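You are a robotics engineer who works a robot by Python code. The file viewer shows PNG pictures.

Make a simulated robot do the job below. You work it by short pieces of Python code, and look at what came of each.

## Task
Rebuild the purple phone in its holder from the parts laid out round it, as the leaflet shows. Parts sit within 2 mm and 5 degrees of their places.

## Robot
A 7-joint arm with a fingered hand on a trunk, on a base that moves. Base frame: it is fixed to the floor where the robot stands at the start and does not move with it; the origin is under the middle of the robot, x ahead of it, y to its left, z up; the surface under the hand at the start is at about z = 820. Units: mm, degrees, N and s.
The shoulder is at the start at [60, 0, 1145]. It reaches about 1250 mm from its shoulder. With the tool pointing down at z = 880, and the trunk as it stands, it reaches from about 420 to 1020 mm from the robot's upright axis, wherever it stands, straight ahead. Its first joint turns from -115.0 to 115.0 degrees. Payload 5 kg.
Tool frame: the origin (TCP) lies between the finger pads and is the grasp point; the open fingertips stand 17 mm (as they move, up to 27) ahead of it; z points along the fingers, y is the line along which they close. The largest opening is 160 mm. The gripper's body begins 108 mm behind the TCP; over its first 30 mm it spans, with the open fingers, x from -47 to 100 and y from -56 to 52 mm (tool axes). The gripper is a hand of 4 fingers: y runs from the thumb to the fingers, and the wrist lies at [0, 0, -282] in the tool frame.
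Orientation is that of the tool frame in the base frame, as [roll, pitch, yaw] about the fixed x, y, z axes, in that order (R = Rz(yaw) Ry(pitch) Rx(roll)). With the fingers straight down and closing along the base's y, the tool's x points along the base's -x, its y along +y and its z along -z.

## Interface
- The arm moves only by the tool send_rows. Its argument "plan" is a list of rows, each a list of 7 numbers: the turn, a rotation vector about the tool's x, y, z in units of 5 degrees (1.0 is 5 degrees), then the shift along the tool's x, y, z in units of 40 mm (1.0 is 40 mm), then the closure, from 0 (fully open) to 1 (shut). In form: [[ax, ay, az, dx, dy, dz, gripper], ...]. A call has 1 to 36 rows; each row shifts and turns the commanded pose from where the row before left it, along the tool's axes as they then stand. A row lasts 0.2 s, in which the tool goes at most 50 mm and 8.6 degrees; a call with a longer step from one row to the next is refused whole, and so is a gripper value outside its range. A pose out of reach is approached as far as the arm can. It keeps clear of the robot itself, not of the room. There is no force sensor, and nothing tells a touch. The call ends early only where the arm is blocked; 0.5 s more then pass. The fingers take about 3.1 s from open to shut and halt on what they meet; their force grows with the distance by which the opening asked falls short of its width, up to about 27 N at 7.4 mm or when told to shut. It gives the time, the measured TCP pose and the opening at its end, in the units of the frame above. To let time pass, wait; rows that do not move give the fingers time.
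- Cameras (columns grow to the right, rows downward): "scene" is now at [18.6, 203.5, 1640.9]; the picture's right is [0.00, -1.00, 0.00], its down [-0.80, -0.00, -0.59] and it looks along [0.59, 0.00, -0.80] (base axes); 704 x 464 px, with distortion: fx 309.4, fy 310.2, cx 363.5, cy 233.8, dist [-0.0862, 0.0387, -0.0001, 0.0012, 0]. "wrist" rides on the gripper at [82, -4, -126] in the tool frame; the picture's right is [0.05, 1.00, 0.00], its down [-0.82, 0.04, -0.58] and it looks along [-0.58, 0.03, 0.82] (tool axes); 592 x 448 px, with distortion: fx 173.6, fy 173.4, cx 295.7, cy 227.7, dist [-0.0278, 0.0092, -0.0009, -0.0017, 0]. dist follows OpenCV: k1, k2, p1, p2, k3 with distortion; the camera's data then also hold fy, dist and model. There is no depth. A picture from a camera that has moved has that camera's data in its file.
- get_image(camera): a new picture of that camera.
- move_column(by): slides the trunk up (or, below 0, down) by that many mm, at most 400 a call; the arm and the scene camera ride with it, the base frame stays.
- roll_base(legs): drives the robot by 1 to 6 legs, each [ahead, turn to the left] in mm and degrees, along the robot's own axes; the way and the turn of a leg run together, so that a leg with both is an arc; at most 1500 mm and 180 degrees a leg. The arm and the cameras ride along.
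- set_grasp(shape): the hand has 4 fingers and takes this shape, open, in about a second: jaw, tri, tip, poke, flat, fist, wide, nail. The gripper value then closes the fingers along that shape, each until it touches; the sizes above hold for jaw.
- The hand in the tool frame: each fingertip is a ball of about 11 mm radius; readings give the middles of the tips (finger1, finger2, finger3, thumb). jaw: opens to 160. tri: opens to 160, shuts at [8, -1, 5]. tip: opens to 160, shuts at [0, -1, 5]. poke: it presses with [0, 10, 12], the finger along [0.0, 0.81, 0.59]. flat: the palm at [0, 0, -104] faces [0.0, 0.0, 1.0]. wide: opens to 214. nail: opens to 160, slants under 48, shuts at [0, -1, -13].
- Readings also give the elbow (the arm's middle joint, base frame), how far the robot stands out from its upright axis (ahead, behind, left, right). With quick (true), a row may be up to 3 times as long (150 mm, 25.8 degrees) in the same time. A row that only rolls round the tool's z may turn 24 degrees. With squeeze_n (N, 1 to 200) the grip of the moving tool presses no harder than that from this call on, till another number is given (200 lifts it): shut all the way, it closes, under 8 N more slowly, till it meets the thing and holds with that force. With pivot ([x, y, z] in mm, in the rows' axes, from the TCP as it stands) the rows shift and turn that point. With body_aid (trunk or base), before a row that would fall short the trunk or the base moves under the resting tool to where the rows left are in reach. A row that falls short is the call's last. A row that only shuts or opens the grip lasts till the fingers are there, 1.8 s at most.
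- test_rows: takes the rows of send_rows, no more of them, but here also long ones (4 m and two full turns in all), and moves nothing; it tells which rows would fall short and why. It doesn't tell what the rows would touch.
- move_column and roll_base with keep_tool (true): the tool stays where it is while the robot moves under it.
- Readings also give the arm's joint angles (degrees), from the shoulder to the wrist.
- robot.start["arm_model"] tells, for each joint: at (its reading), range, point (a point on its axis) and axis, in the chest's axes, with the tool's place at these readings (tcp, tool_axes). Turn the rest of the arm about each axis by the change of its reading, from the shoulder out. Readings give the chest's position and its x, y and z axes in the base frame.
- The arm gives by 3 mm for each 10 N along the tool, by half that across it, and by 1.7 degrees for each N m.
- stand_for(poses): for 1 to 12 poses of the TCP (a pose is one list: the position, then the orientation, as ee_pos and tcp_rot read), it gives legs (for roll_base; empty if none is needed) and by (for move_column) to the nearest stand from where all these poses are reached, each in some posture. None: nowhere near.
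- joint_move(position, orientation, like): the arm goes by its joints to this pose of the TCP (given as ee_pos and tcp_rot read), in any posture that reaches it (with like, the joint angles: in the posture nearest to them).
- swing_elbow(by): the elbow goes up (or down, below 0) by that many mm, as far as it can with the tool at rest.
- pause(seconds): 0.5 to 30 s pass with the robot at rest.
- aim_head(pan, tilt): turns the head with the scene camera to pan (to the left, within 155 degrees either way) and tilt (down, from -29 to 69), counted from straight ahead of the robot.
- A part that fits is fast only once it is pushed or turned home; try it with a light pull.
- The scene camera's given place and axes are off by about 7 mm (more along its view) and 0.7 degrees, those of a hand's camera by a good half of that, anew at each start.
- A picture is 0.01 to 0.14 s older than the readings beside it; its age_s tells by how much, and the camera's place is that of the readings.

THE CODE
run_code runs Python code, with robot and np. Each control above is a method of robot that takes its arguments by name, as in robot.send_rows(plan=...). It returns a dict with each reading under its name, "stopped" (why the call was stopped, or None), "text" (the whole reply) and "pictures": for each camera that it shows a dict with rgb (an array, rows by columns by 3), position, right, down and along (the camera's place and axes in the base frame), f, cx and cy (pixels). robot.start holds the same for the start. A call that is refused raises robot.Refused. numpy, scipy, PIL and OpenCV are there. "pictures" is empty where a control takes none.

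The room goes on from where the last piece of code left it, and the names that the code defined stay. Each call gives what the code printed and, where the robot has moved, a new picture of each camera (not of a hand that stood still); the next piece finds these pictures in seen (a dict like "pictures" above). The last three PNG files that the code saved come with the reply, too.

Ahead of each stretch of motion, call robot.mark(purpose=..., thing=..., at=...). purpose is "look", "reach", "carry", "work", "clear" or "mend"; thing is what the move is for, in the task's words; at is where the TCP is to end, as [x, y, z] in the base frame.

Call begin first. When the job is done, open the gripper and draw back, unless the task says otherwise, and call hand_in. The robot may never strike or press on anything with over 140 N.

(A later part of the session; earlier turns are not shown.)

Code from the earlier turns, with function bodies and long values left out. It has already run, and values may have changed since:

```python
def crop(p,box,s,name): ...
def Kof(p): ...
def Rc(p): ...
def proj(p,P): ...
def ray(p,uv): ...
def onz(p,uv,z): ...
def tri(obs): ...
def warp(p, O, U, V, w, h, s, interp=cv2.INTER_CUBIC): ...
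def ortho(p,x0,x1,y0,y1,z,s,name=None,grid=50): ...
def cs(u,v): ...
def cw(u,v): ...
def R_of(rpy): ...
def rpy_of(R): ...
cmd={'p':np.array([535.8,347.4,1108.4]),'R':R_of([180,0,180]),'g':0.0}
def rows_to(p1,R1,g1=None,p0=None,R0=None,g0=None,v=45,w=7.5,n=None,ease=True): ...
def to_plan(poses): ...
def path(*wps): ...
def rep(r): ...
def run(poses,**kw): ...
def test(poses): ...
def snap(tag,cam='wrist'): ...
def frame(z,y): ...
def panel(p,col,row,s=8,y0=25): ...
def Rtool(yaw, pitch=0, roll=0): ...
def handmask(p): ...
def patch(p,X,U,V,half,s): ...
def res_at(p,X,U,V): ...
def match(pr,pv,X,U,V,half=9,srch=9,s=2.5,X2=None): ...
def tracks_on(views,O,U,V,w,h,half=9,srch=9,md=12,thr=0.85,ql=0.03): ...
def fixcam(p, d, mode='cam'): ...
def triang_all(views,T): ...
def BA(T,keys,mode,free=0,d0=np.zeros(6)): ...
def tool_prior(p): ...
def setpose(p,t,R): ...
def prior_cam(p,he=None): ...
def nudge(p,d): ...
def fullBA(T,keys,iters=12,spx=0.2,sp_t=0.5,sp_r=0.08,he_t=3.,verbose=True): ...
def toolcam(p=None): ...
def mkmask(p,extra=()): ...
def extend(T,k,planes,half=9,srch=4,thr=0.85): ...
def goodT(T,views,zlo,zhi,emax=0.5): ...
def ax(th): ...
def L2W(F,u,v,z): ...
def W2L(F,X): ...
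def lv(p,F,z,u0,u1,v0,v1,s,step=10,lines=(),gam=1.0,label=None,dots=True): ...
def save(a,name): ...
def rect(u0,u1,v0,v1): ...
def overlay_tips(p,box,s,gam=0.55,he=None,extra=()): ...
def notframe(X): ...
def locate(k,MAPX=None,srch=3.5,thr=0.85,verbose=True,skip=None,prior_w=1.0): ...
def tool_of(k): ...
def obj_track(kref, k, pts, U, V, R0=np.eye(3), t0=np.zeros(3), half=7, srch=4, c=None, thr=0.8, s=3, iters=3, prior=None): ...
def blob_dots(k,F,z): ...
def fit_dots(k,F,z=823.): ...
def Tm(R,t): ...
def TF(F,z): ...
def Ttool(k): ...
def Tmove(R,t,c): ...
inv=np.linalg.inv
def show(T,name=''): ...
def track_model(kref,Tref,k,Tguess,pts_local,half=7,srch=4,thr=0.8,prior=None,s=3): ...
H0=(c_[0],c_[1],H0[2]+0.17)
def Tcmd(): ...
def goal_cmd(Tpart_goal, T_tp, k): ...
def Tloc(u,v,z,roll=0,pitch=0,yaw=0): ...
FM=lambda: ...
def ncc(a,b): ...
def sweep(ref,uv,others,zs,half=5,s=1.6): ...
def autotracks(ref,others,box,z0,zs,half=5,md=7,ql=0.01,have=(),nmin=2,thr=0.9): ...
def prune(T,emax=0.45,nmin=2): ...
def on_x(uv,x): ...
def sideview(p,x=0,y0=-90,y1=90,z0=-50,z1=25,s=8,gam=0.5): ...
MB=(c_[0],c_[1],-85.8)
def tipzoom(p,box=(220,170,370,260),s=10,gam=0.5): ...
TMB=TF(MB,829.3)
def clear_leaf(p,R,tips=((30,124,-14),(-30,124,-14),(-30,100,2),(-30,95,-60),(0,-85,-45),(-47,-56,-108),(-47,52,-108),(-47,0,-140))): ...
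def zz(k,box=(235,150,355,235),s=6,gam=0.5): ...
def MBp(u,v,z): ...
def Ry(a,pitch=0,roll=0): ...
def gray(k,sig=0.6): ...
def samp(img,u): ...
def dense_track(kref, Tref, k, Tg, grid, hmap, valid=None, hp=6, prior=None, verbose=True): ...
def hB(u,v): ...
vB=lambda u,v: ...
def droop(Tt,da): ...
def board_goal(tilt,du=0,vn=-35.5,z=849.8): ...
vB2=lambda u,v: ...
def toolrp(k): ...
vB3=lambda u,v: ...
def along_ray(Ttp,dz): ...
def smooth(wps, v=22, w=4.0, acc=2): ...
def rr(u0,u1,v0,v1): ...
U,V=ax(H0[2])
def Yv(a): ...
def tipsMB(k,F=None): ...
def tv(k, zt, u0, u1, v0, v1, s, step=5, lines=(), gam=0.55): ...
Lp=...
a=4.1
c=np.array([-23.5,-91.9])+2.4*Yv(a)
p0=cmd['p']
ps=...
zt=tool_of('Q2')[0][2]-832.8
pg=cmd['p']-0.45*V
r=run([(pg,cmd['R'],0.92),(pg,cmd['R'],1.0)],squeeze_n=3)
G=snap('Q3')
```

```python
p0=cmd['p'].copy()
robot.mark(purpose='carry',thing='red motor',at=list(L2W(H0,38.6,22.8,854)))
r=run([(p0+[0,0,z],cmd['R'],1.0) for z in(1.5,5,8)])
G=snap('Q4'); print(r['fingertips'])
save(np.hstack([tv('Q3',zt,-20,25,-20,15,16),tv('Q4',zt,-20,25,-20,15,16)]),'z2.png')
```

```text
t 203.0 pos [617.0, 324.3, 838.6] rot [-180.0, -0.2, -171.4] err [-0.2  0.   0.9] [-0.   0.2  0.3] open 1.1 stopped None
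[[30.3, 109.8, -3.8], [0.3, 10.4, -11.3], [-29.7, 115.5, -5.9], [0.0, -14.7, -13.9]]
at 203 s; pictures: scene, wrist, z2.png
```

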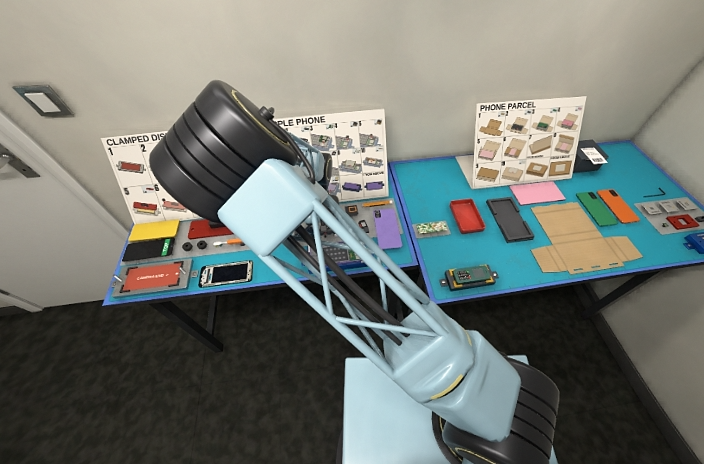

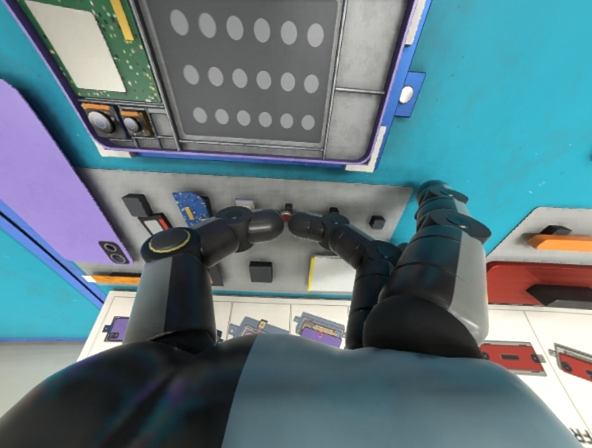

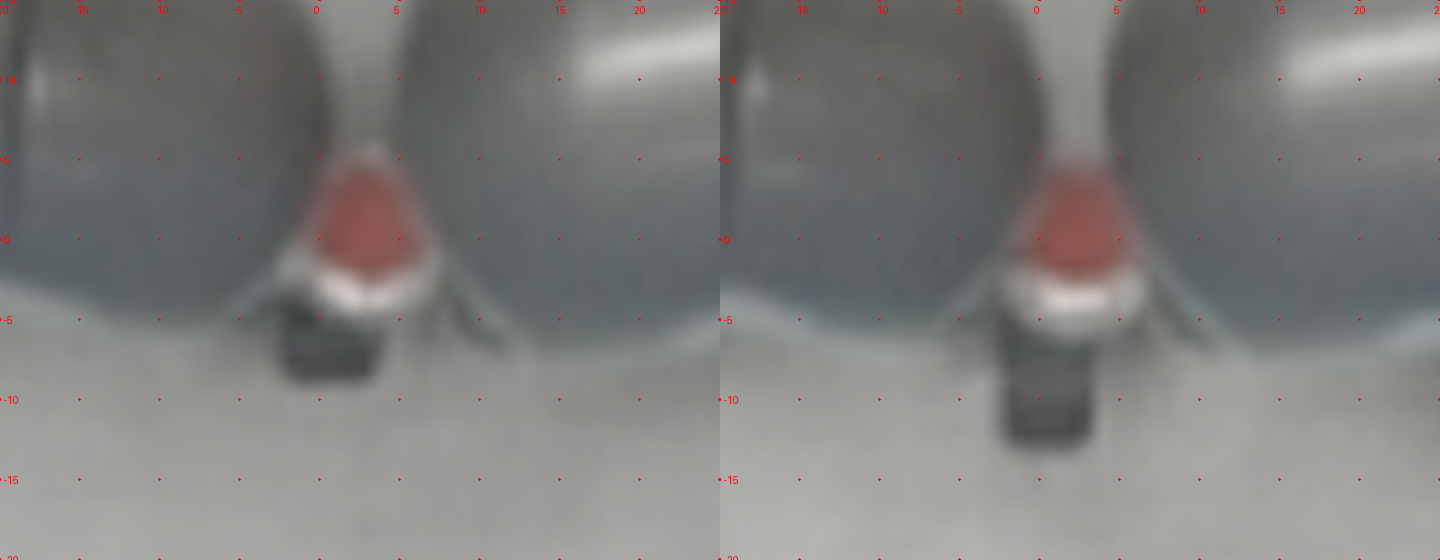

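```python
pc=L2W(H0,39.0,23.7,853.2)
Rm=Rtool(8.3,0,2.5)
p0=cmd['p']
ps=smooth([(p0+[-3,-3,30],Ry(4.1),1.0),(p0+[-18,-30,44],Ry(4.1,0,1),1.0),(pc+[5,10,24],Rm,1.0),(pc+[0,0,12],Rm,1.0)],v=22)
r=run(ps)
r=run(path(dict(p=pc+[0,0,3],n=2)),squeeze_n=2)
G=snap('Q5'); print(r['fingertips'])
mkmask(G); locate('Q5'); toolrp('Q5'); print(W2L(H0,tool_of('Q5')[0]))
save(np.hstack([tv('Q5',-1.5,-15,20,-20,15,18),lv('Q5',H0,851,24,59,5,40,18,step=5,lines=Lp,gam=0.6)]),'z.png')
```

```text
t 205.1 pos [561.9, 243.4, 866.3] rot [177.6, -0.1, -171.7] err [-1.2  0.4  1.1] [-0.1  0.1  0. ] open 1.1 stopped None
t 205.9 pos [562.0, 243.9, 857.3] rot [177.6, -0.1, -171.7] err [-1.1  0.9  1.1] [-0.1  0.1  0. ] open 1.7 stopped None
[[30.2, 114.3, -5.2], [-0.3, 10.4, -11.4], [-31.1, 117.0, -8.3], [-0.2, -16.6, -14.1]]
Q5 n 31 med 0.35 corr [ 0.07 -0.06 -0.02  0.82 -0.56 -0.01] sd [0.22 0.18 0.16] tcp [562.73 243.3  857.67] vs cmd [-0.34  0.26  1.47] [-0.03  0.05  0.  ]
Q5 true tcp [562.73 243.3  857.67] y-axis slope 2.48 x-axis slope 0.05
[ 38.69623206  23.40249857 857.66568723]
at 206 s; pictures: scene, wrist, z.png
```

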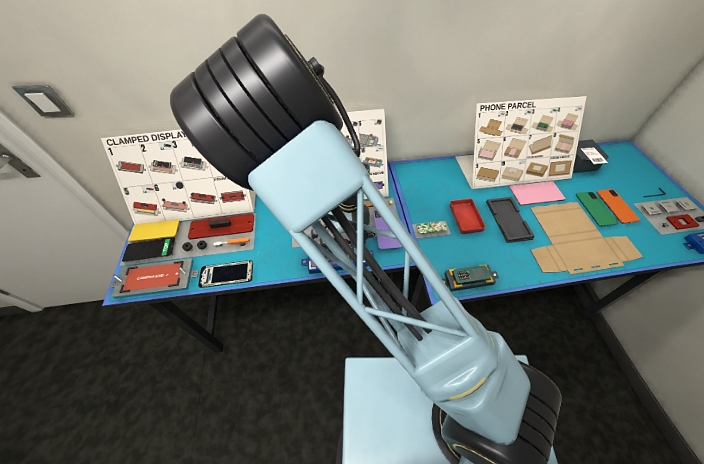

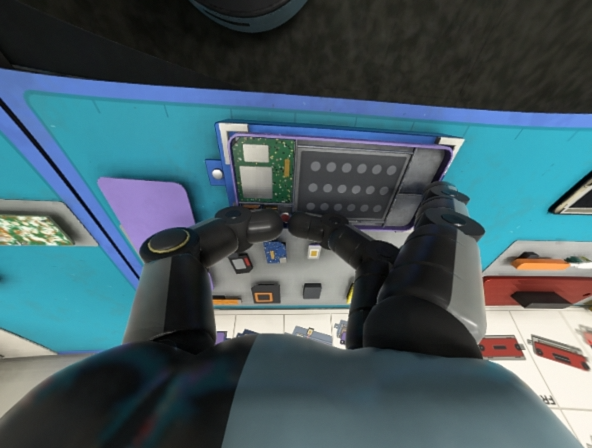

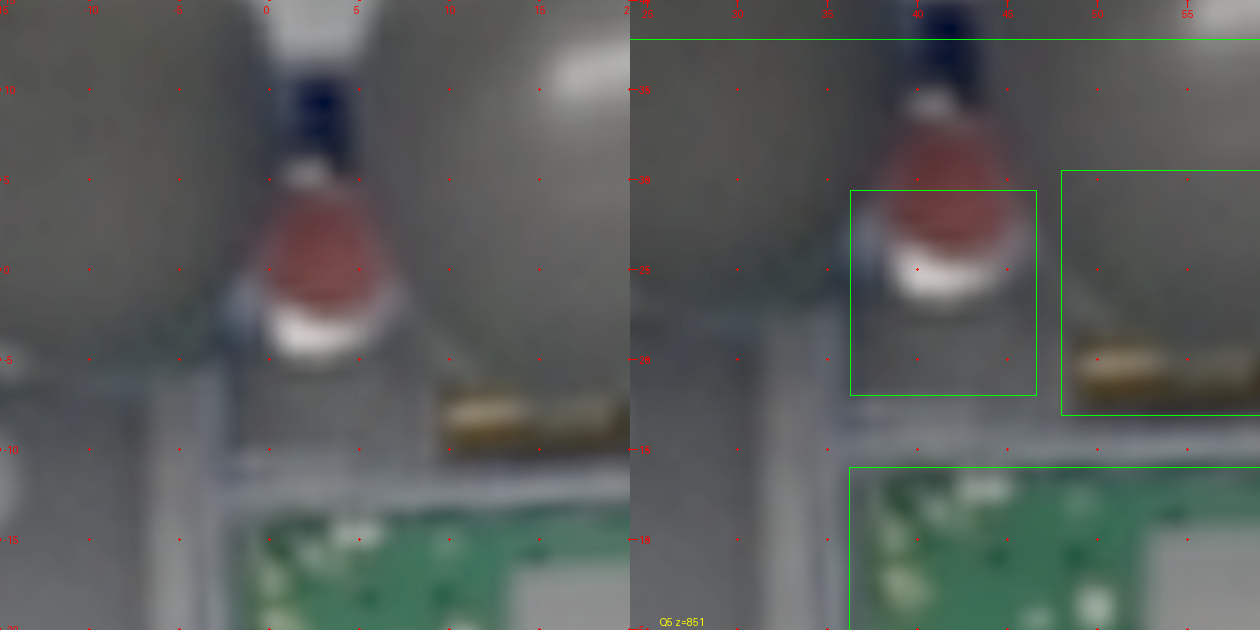

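```python
pg=cmd['p']+0.1*V; pg[2]=853.0
r=run(path(dict(p=pg,n=3)))
robot.mark(purpose='clear',thing='red motor',at=list(pg))
r=run([(pg,cmd['R'],g) for g in(0.97,0.94,0.91)],squeeze_n=4)
G=snap('Q6'); print(r['fingertips'])
mkmask(G); locate('Q6'); toolrp('Q6'); print(W2L(H0,tool_of('Q6')[0]))
save(np.hstack([lv('Q6',H0,z,24,59,5,40,18,step=5,lines=Lp,gam=0.6) for z in(851,852.5)]),'z.png')
```

```text
t 206.8 pos [562.1, 243.1, 856.0] rot [177.8, -0.1, -171.7] err [-1.1  0.   3. ] [-0.3  0.1  0. ] open 2.5 stopped None
t 208.7 pos [563.1, 242.9, 855.2] rot [177.8, -0.1, -171.7] err [-0.1 -0.2  2.2] [-0.3  0.1  0. ] open 16.8 stopped None
[[29.6, 121.7, -12.4], [0.3, 17.2, -12.4], [-30.1, 123.5, -14.7], [0.2, -23.0, -14.7]]
Q6 n 30 med 0.19 corr [ 0.1   0.01 -0.02 -0.23  0.6  -0.2 ] sd [0.19 0.15 0.14] tcp [562.52 244.05 855.39] vs cmd [-0.64  1.    2.39] [-0.17  0.08  0.02]
Q6 true tcp [562.52 244.05 855.39] y-axis slope 2.34 x-axis slope 0.10
[ 37.92181921  23.3076234  855.3939838 ]
at 209 s; pictures: scene, wrist, z.png
```

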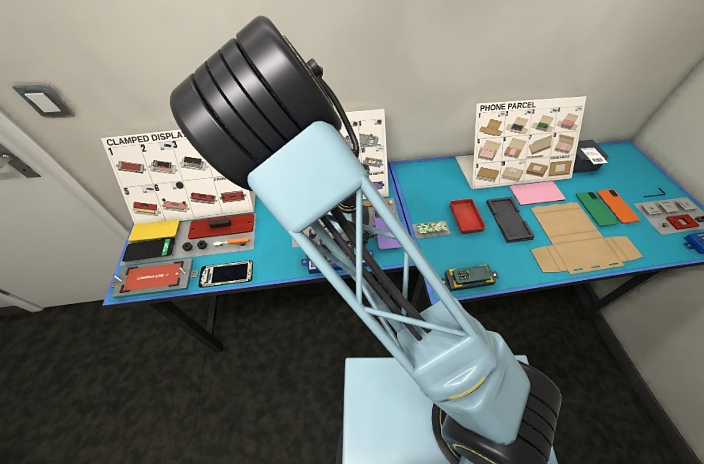

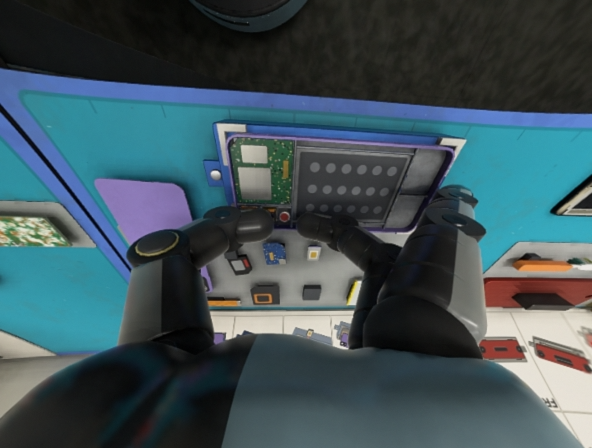

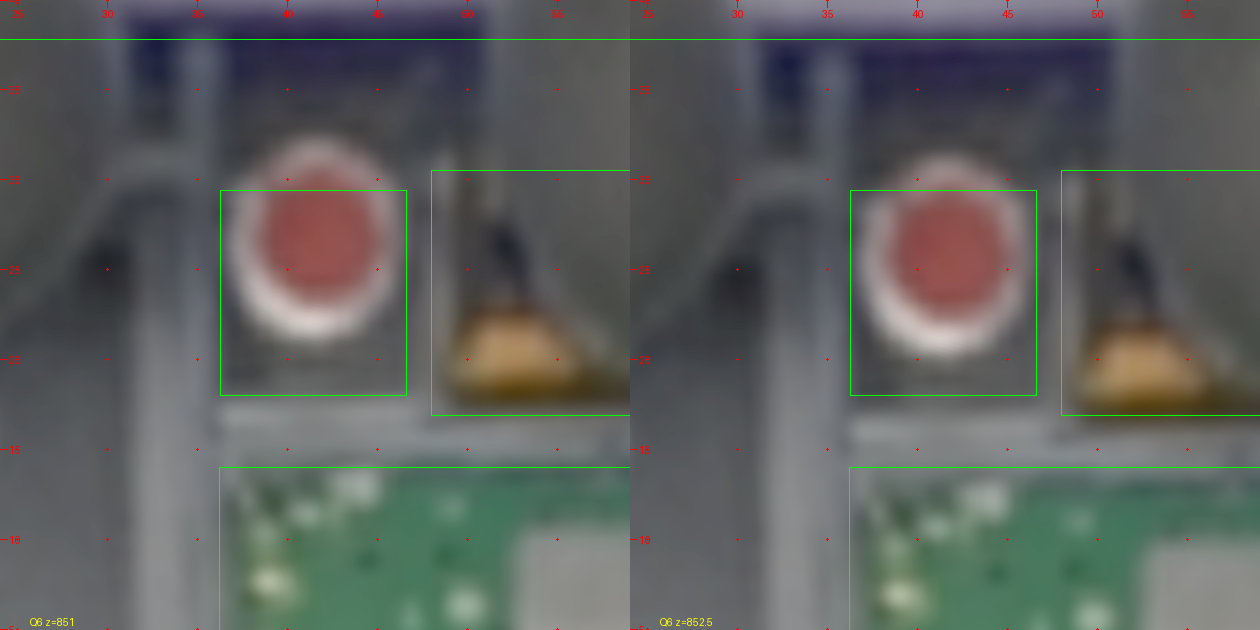

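```python
pp=L2W(H0,63.0,26.3,853.5)
robot.mark(purpose='work',thing='red motor',at=list(L2W(H0,63.0,23.5,849.0)))
Rp=Rtool(8.3,0,0)
r=run(path(dict(p=cmd['p']+[0,0,6]+3*U,g=0.85,R=Rp,n=1),dict(p=pp+[0,0,5.5],g=0.775,n=2),dict(p=pp,n=2),dict(p=L2W(H0,63.0,23.3,851.0),n=3),dict(p=L2W(H0,63.0,23.5,848.8),n=2)),squeeze_n=30)
G=snap('Q7'); print(r['fingertips'])
mkmask(G); locate('Q7'); toolrp('Q7'); print(W2L(H0,tool_of('Q7')[0]))
save(np.hstack([lv('Q7',H0,z,24,84,5,40,12,step=5,lines=Lp,gam=0.6) for z in(851,853.3)]),'z.png')
```

```text
t 211.2 pos [565.5, 219.1, 850.0] rot [-179.9, 0.1, -171.8] err [-0.9 -0.2  1.2] [-0.1 -0.1 -0.1] open 35.9 stopped None
[[29.6, 122.7, -12.7], [0.5, 27.4, -12.2], [-30.1, 123.5, -14.7], [0.5, -30.8, -13.1]]
Q7 n 29 med 0.25 corr [ 0.04 -0.16  0.06  0.37  0.1  -0.4 ] sd [0.23 0.18 0.16] tcp [566.04 219.56 850.48] vs cmd [-0.32  0.29  1.68] [ 0.01 -0.25  0.06]
Q7 true tcp [566.04 219.56 850.48] y-axis slope -0.03 x-axis slope -0.25
[ 62.66292523  23.22345407 850.47677322]
at 211 s; pictures: scene, wrist, z.png
```

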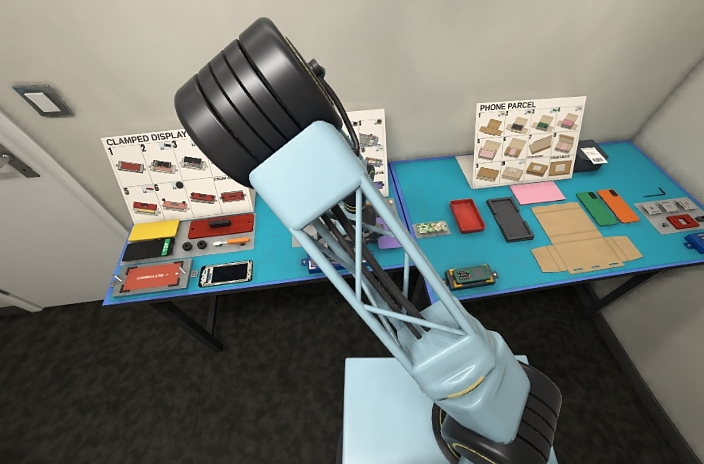

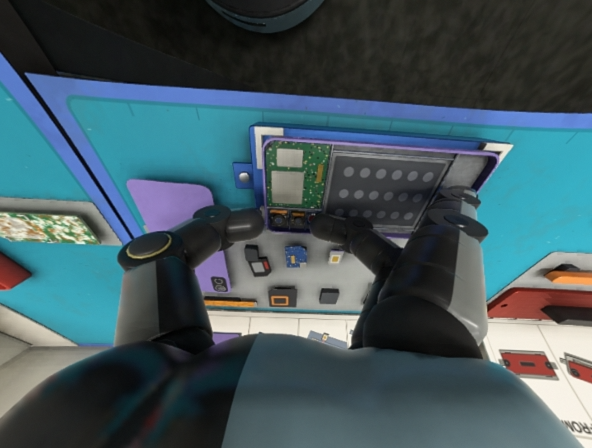

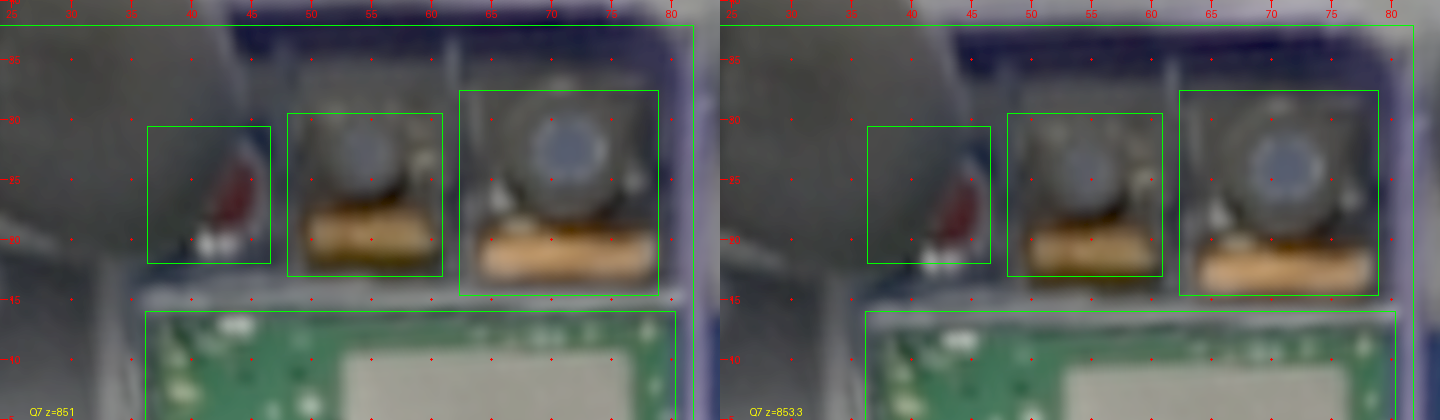

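```python
r=run(path(dict(p=cmd['p']+[0,0,-2.5]+1.0*U,n=2)))
G=snap('Q8'); print(r['fingertips'])
mkmask(G); locate('Q8'); toolrp('Q8')
save(np.hstack([lv(k,MB,830.4,38,86,-108,-52,10,step=5,gam=0.7) for k in('N1','N5','P2')]),'z.png')
save(np.hstack([lv(k,H0,851,-90,-44,-44,44,10,step=5,gam=0.8) for k in('I2','Q1','P1')]),'z2.png')
save(np.hstack([lv(k,MB,825,80,130,-92,-25,9,step=5,gam=0.6) for k in('C','N1','M1')]),'z3.png')
```

```text
t 212.0 pos [566.7, 218.8, 848.5] rot [179.6, 0.4, -171.6] err [0.2 0.5 2.2] [ 0.5 -0.3  0.1] open 36.9 stopped None
[[29.6, 122.7, -12.7], [-0.2, 27.7, -12.3], [-30.1, 123.5, -14.7], [0.5, -30.8, -13.1]]
Q8 n 29 med 0.2 corr [-0.01 -0.01 -0.04  0.62  0.5   0.75] sd [0.2  0.13 0.12] tcp [566.28 219.55 849.87] vs cmd [-0.23  1.27  3.57] [ 0.37 -0.15  0.07]
Q8 true tcp [566.28 219.55 849.87] y-axis slope 0.35 x-axis slope -0.20
at 212 s; pictures: scene, wrist, z.png, z2.png, z3.png
```

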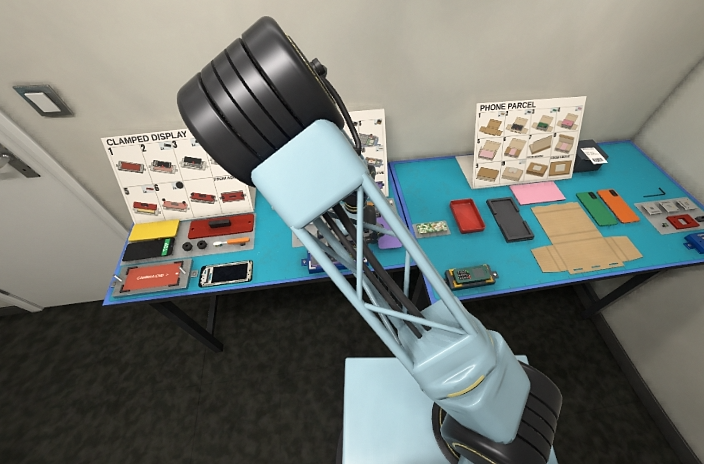

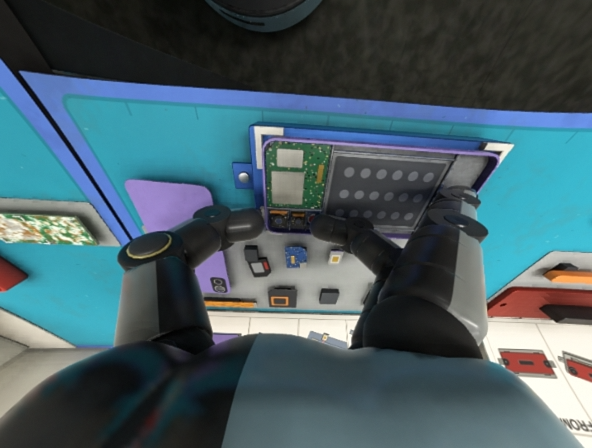

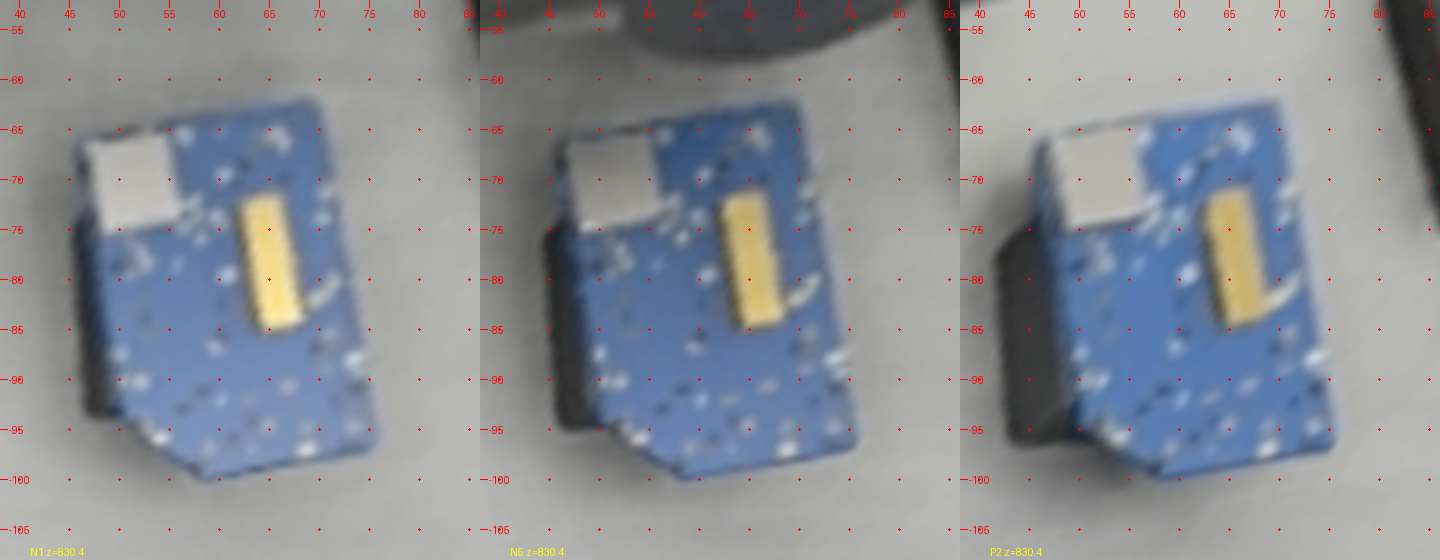

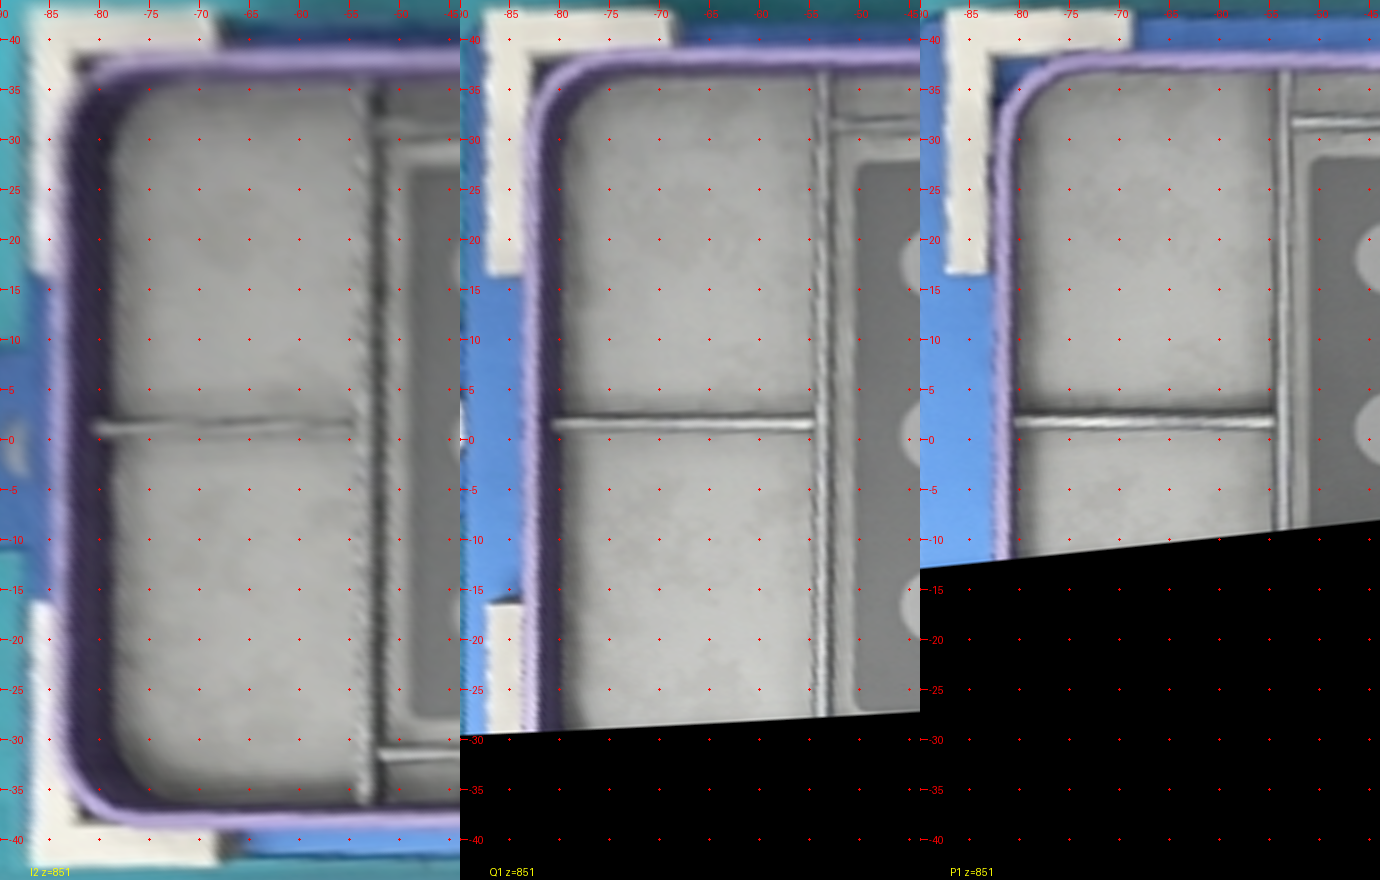

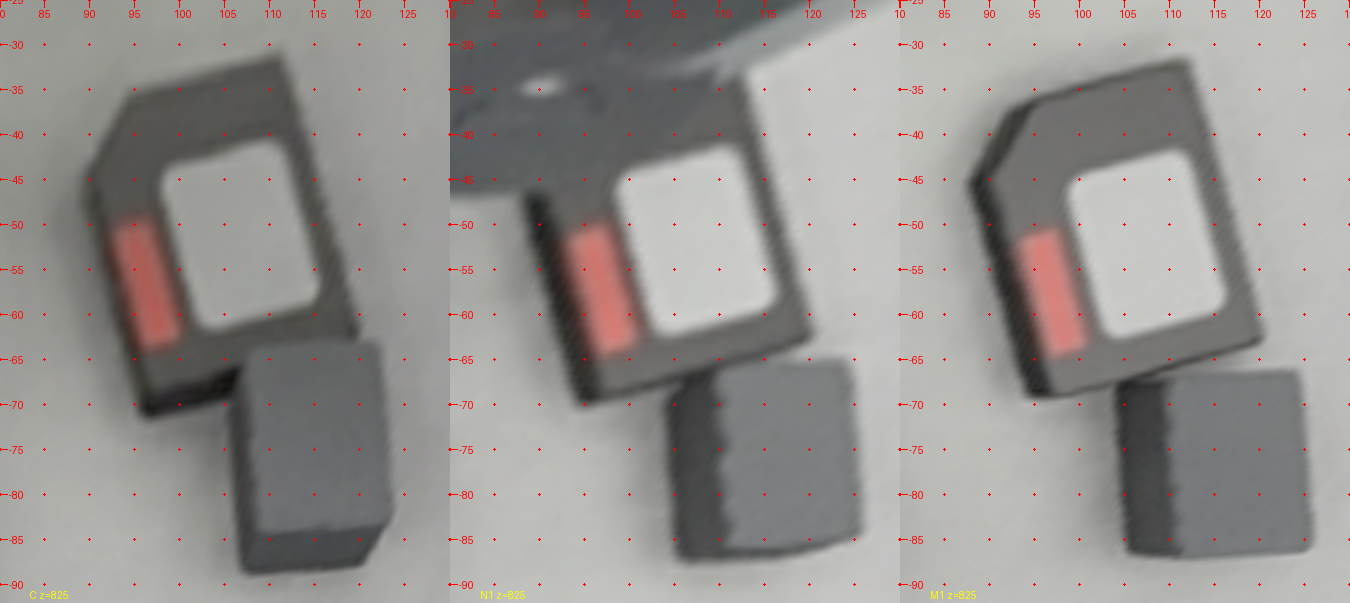

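```python
TBL=TMB@Tloc(60.65,-81.4,0,yaw=9.4)
def hL(u,v):
    z=np.full(u.shape,1.1); z[(u>-11.3)&(u<-3)&(v>8)&(v<17.3)]=2.3; z[(u>2.8)&(u<7.3)&(v>-4.5)&(v<9)]=2.3
    z[(-u*0.7-v>12.5*0.7+10.3+0.8)]=np.nan; return z
gL=(np.arange(-12.6,12.7,.45),np.arange(-17.6,17.7,.45))
a=6.5
c=np.array([60.65,-81.4])+(3.0+1.5)*Yv(a)
pg=MBp(c[0],c[1],828.7)+[0.6,-0.1,0]
robot.mark(purpose='reach',thing='blue board',at=list(pg))
p0=cmd['p']
ps=smooth([(p0+[0,2,18],cmd['R'],0.78),(p0+[25,10,26],Ry(5),0.78),(pg+[-6,-2,40],Ry(a),0.78),(pg+[0,0,8],Ry(a),0.78)],v=30,w=6)
r=run(ps)
G=snap('R1'); print(r['fingertips'])
mkmask(G); locate('R1'); toolrp('R1'); print(tipsMB('R1'), W2L(H0,(Ttool('R1')@np.r_[r['fingertips'][0],1])[:3]))
TL=dense_track('N1',TBL,'R1',TBL,gL,hL,None,prior=[9,9,1,1,1,9]); show(inv(TMB)@TL,'MB'); show(inv(Ttool('R1'))@TL,'tool')
zt=tool_of('R1')[0][2]-830.4
save(np.hstack([tv('R1',zt,-30,35,-28,28,11),tv('R1',0.8,-30,35,-28,28,11)]),'z2.png')
save(np.hstack([lv('R1',H0,z,30,92,0,45,11,step=5,lines=Lp,gam=0.6) for z in(851,853.3)]),'z.png')
```

```text
t 213.6 pos [632.7, 243.1, 837.6] rot [-179.8, -0.1, -169.4] err [-0.4 -1.2  0.9] [-0.2  0.1 -0.1] open 35.4 stopped None
[[29.5, 121.3, -11.9], [-0.6, 28.0, -11.1], [-30.1, 124.0, -14.8], [0.5, -30.8, -13.1]]
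R1 n 25 med 0.27 corr [ 0.05 -0.02  0.22 -0.33 -0.23 -0.22] sd [0.14 0.16 0.09] tcp [632.43 243.78 837.66] vs cmd [-0.71 -0.47  0.96] [-0.16  0.17  0.16]
R1 true tcp [632.43 243.78 837.66] y-axis slope -0.13 x-axis slope 0.20
[array([ -60.3, -125.4,  849.4]), array([ 28.8, -84.7, 848.7]), array([-70. , -66.5, 852.1]), array([ 87.4, -78.9, 850.8])] [-71.5653459   57.72422003 849.39030165]
dense R1 rms 0.637
MB [ 60.38 -80.21  -1.95] [ 2.42  1.84 10.23]
tool [-1.45 -3.81 10.31] [-177.37   -1.96  -93.57]
at 214 s; pictures: scene, wrist, z2.png, z.png
```

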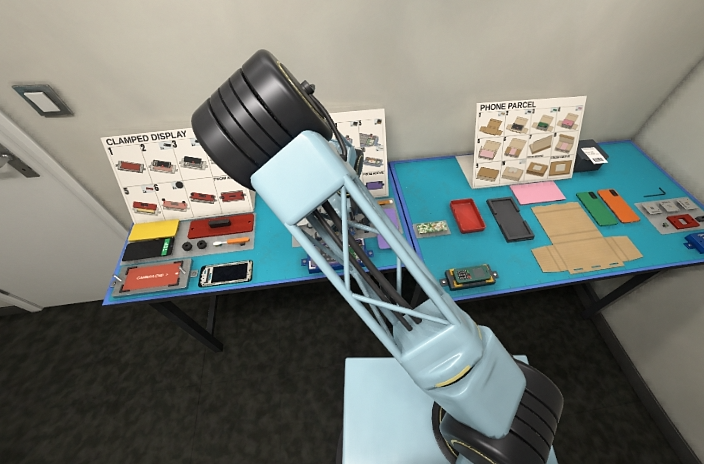

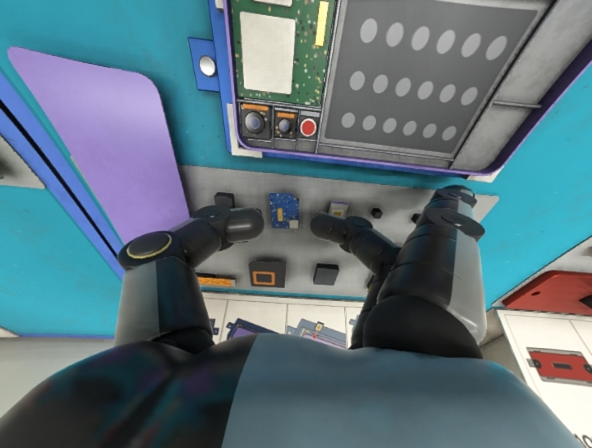

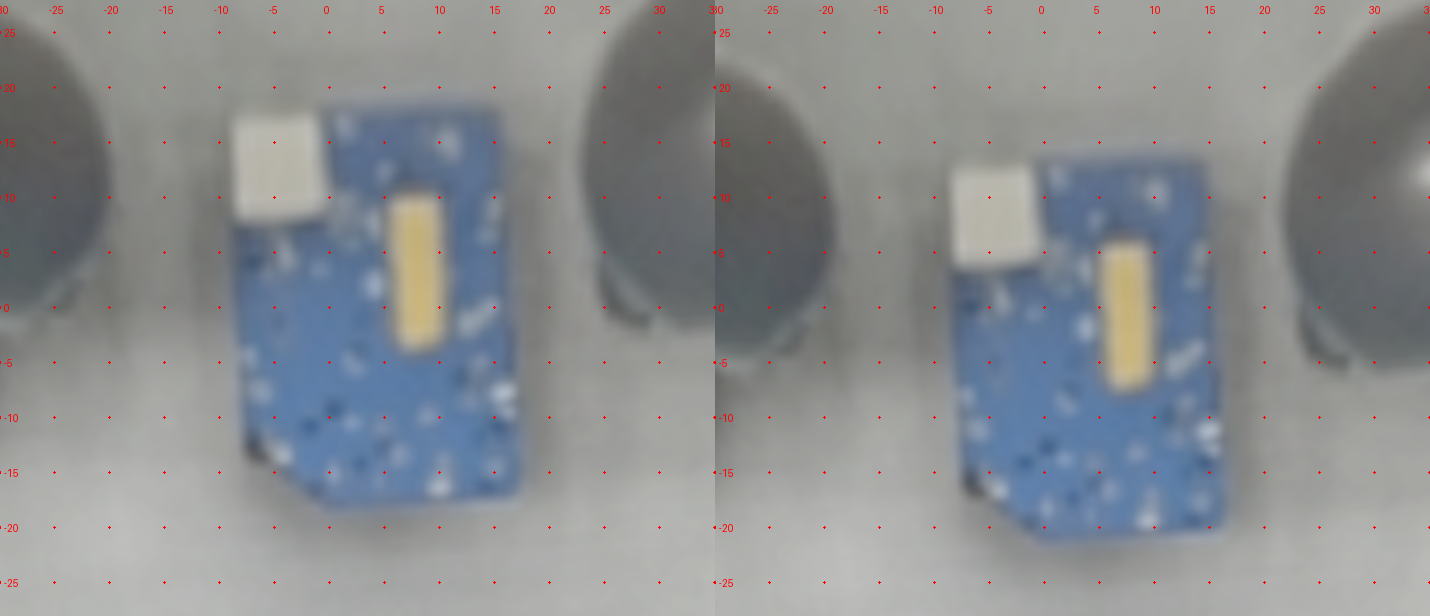

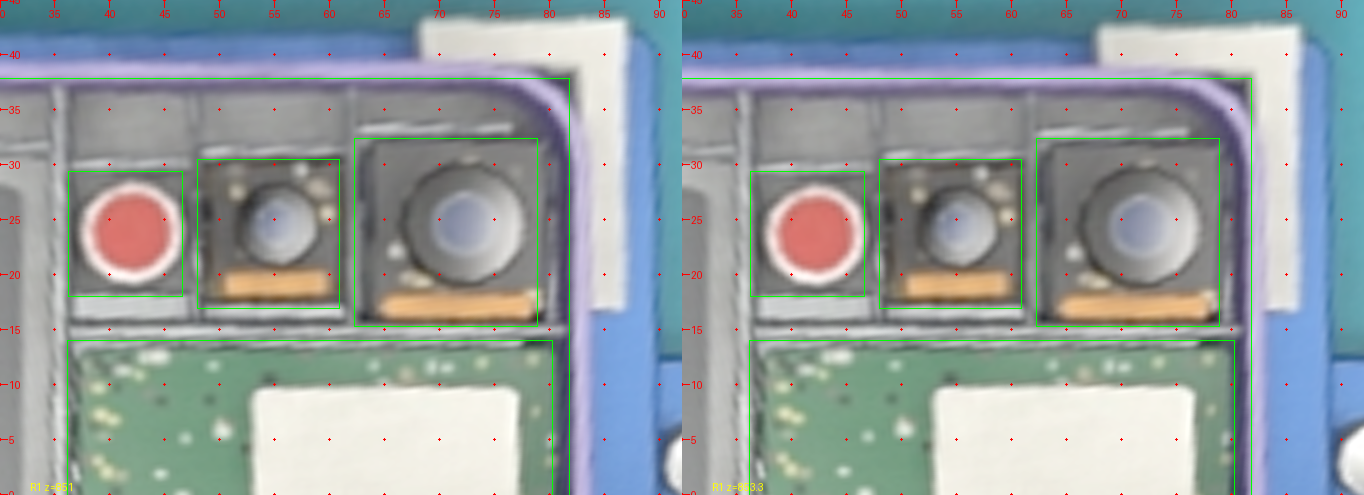

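```python
pg=cmd['p']+0.4*V; pg[2]=828.7
r=run(path(dict(p=pg,n=3)),squeeze_n=4)
G=snap('R2'); mkmask(G); locate('R2'); print(r['fingertips']); toolrp('R2')
zt=tool_of('R2')[0][2]-830.4
save(np.hstack([tv('R2',zt,-30,35,-28,28,11),tv('R2',0.8,-30,35,-28,28,11)]),'z2.png')
```

```text
t 214.7 pos [632.5, 243.5, 830.1] rot [-179.9, 0.0, -169.5] err [-1.  -0.8  1.4] [-0.1 -0.  -0.2] open 35.4 stopped None
R2 n 19 med 0.36 corr [ 0.04 -0.26  0.21  0.14 -0.44  0.13] sd [0.22 0.13 0.09] tcp [632.86 244.32 830.68] vs cmd [-0.68  0.01  1.98] [-0.08 -0.13  0.07]
[[29.7, 123.8, -14.0], [-0.6, 28.0, -11.1], [-30.1, 124.0, -14.8], [0.5, -30.8, -13.1]]
R2 true tcp [632.86 244.32 830.68] y-axis slope -0.10 x-axis slope -0.12
at 215 s; pictures: scene, wrist, z2.png
```

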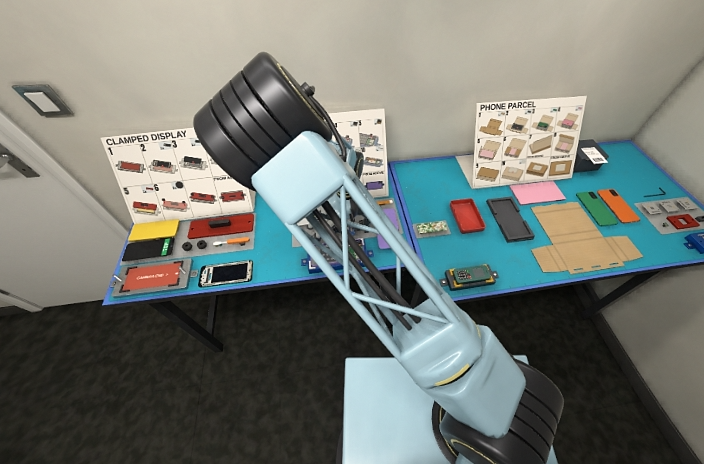

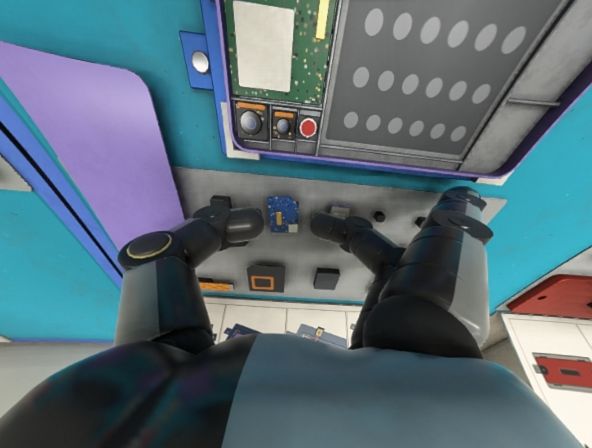

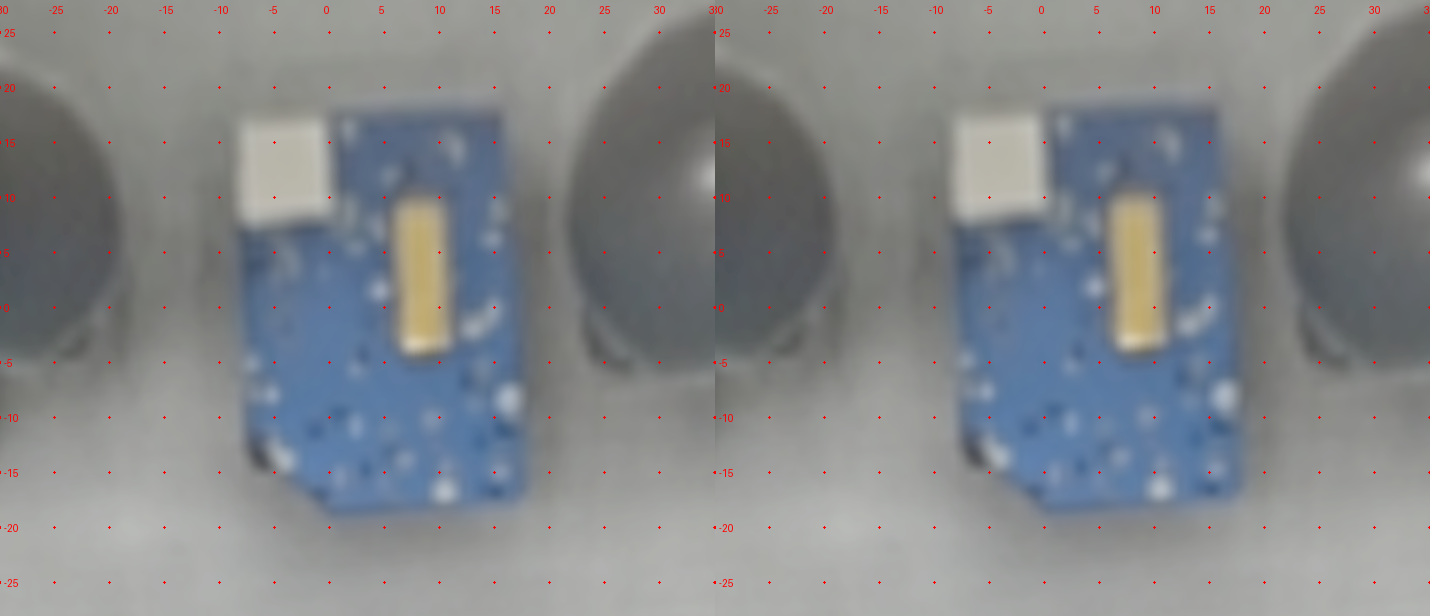

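```python
pg=cmd['p']+[0,0,-0.9]
r=run([(pg,cmd['R'],0.80),(pg,cmd['R'],0.81),(pg,cmd['R'],1.0)],squeeze_n=4)
G=snap('R3'); mkmask(G); locate('R3'); print(r['fingertips']); toolrp('R3')
zt=tool_of('R3')[0][2]-830.4
save(np.hstack([tv('R3',zt,-30,35,-28,28,11),tv('R2',0.3,-30,35,-28,28,11)]),'z2.png')
```

```text
t 216.8 pos [631.9, 244.8, 829.3] rot [-179.9, 0.0, -169.5] err [-1.6  0.5  1.5] [-0.1 -0.  -0.2] open 11.3 stopped None
R3 n 15 med 0.79 corr [ 0.04 -0.16  0.05  0.61 -0.36  0.15] sd [0.23 0.15 0.13] tcp [632.73 244.58 829.37] vs cmd [-0.8   0.27  1.57] [-0.06 -0.11 -0.05]
[[30.0, 115.0, -7.3], [0.1, 14.3, -11.0], [-30.3, 117.2, -7.8], [-0.3, -20.1, -13.8]]
R3 true tcp [632.73 244.58 829.37] y-axis slope -0.08 x-axis slope -0.09
at 217 s; pictures: scene, wrist, z2.png
```

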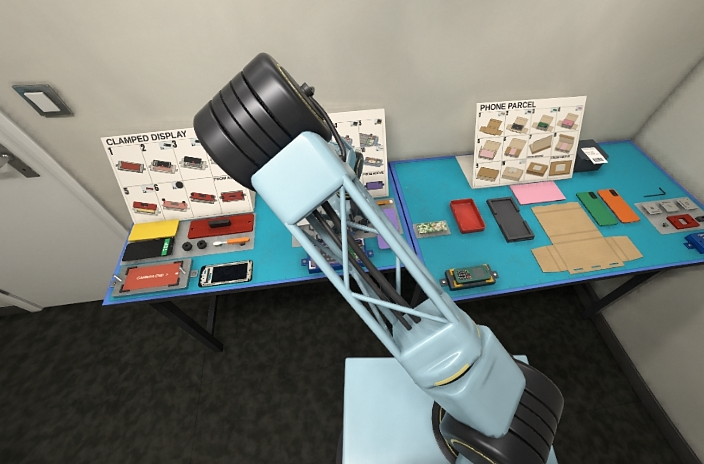

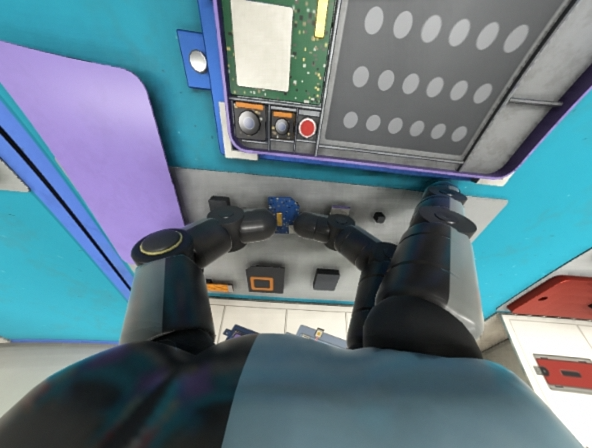

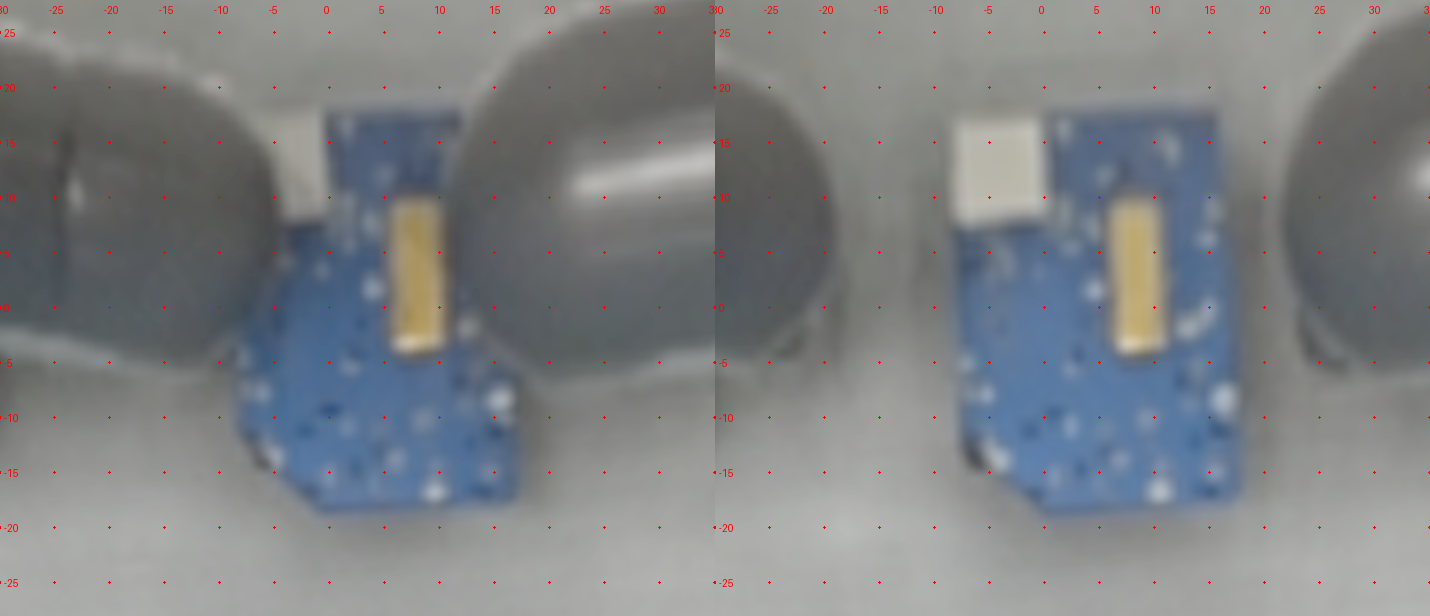

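```python
p0=cmd['p'].copy()
robot.mark(purpose='carry',thing='blue board',at=list(L2W(H0,-70,-17.7,855)))
r=run([(p0+[0,0,z],cmd['R'],1.0) for z in(0.8,2,4,7,10)])
G=snap('R4'); print(r['fingertips'])
save(np.hstack([tv('R3',zt,-30,35,-28,28,11),tv('R4',zt,-30,35,-28,28,11)]),'z2.png')
```

```text
t 218.3 pos [632.1, 244.1, 837.9] rot [-179.9, 0.0, -169.4] err [-1.4 -0.2  0.1] [-0.1 -0.  -0.1] open 0.3 stopped None
[[30.3, 123.7, -15.6], [0.0, 7.6, -11.3], [-29.5, 123.3, -14.3], [0.3, -14.4, -13.9]]
at 218 s; pictures: scene, wrist, z2.png
```

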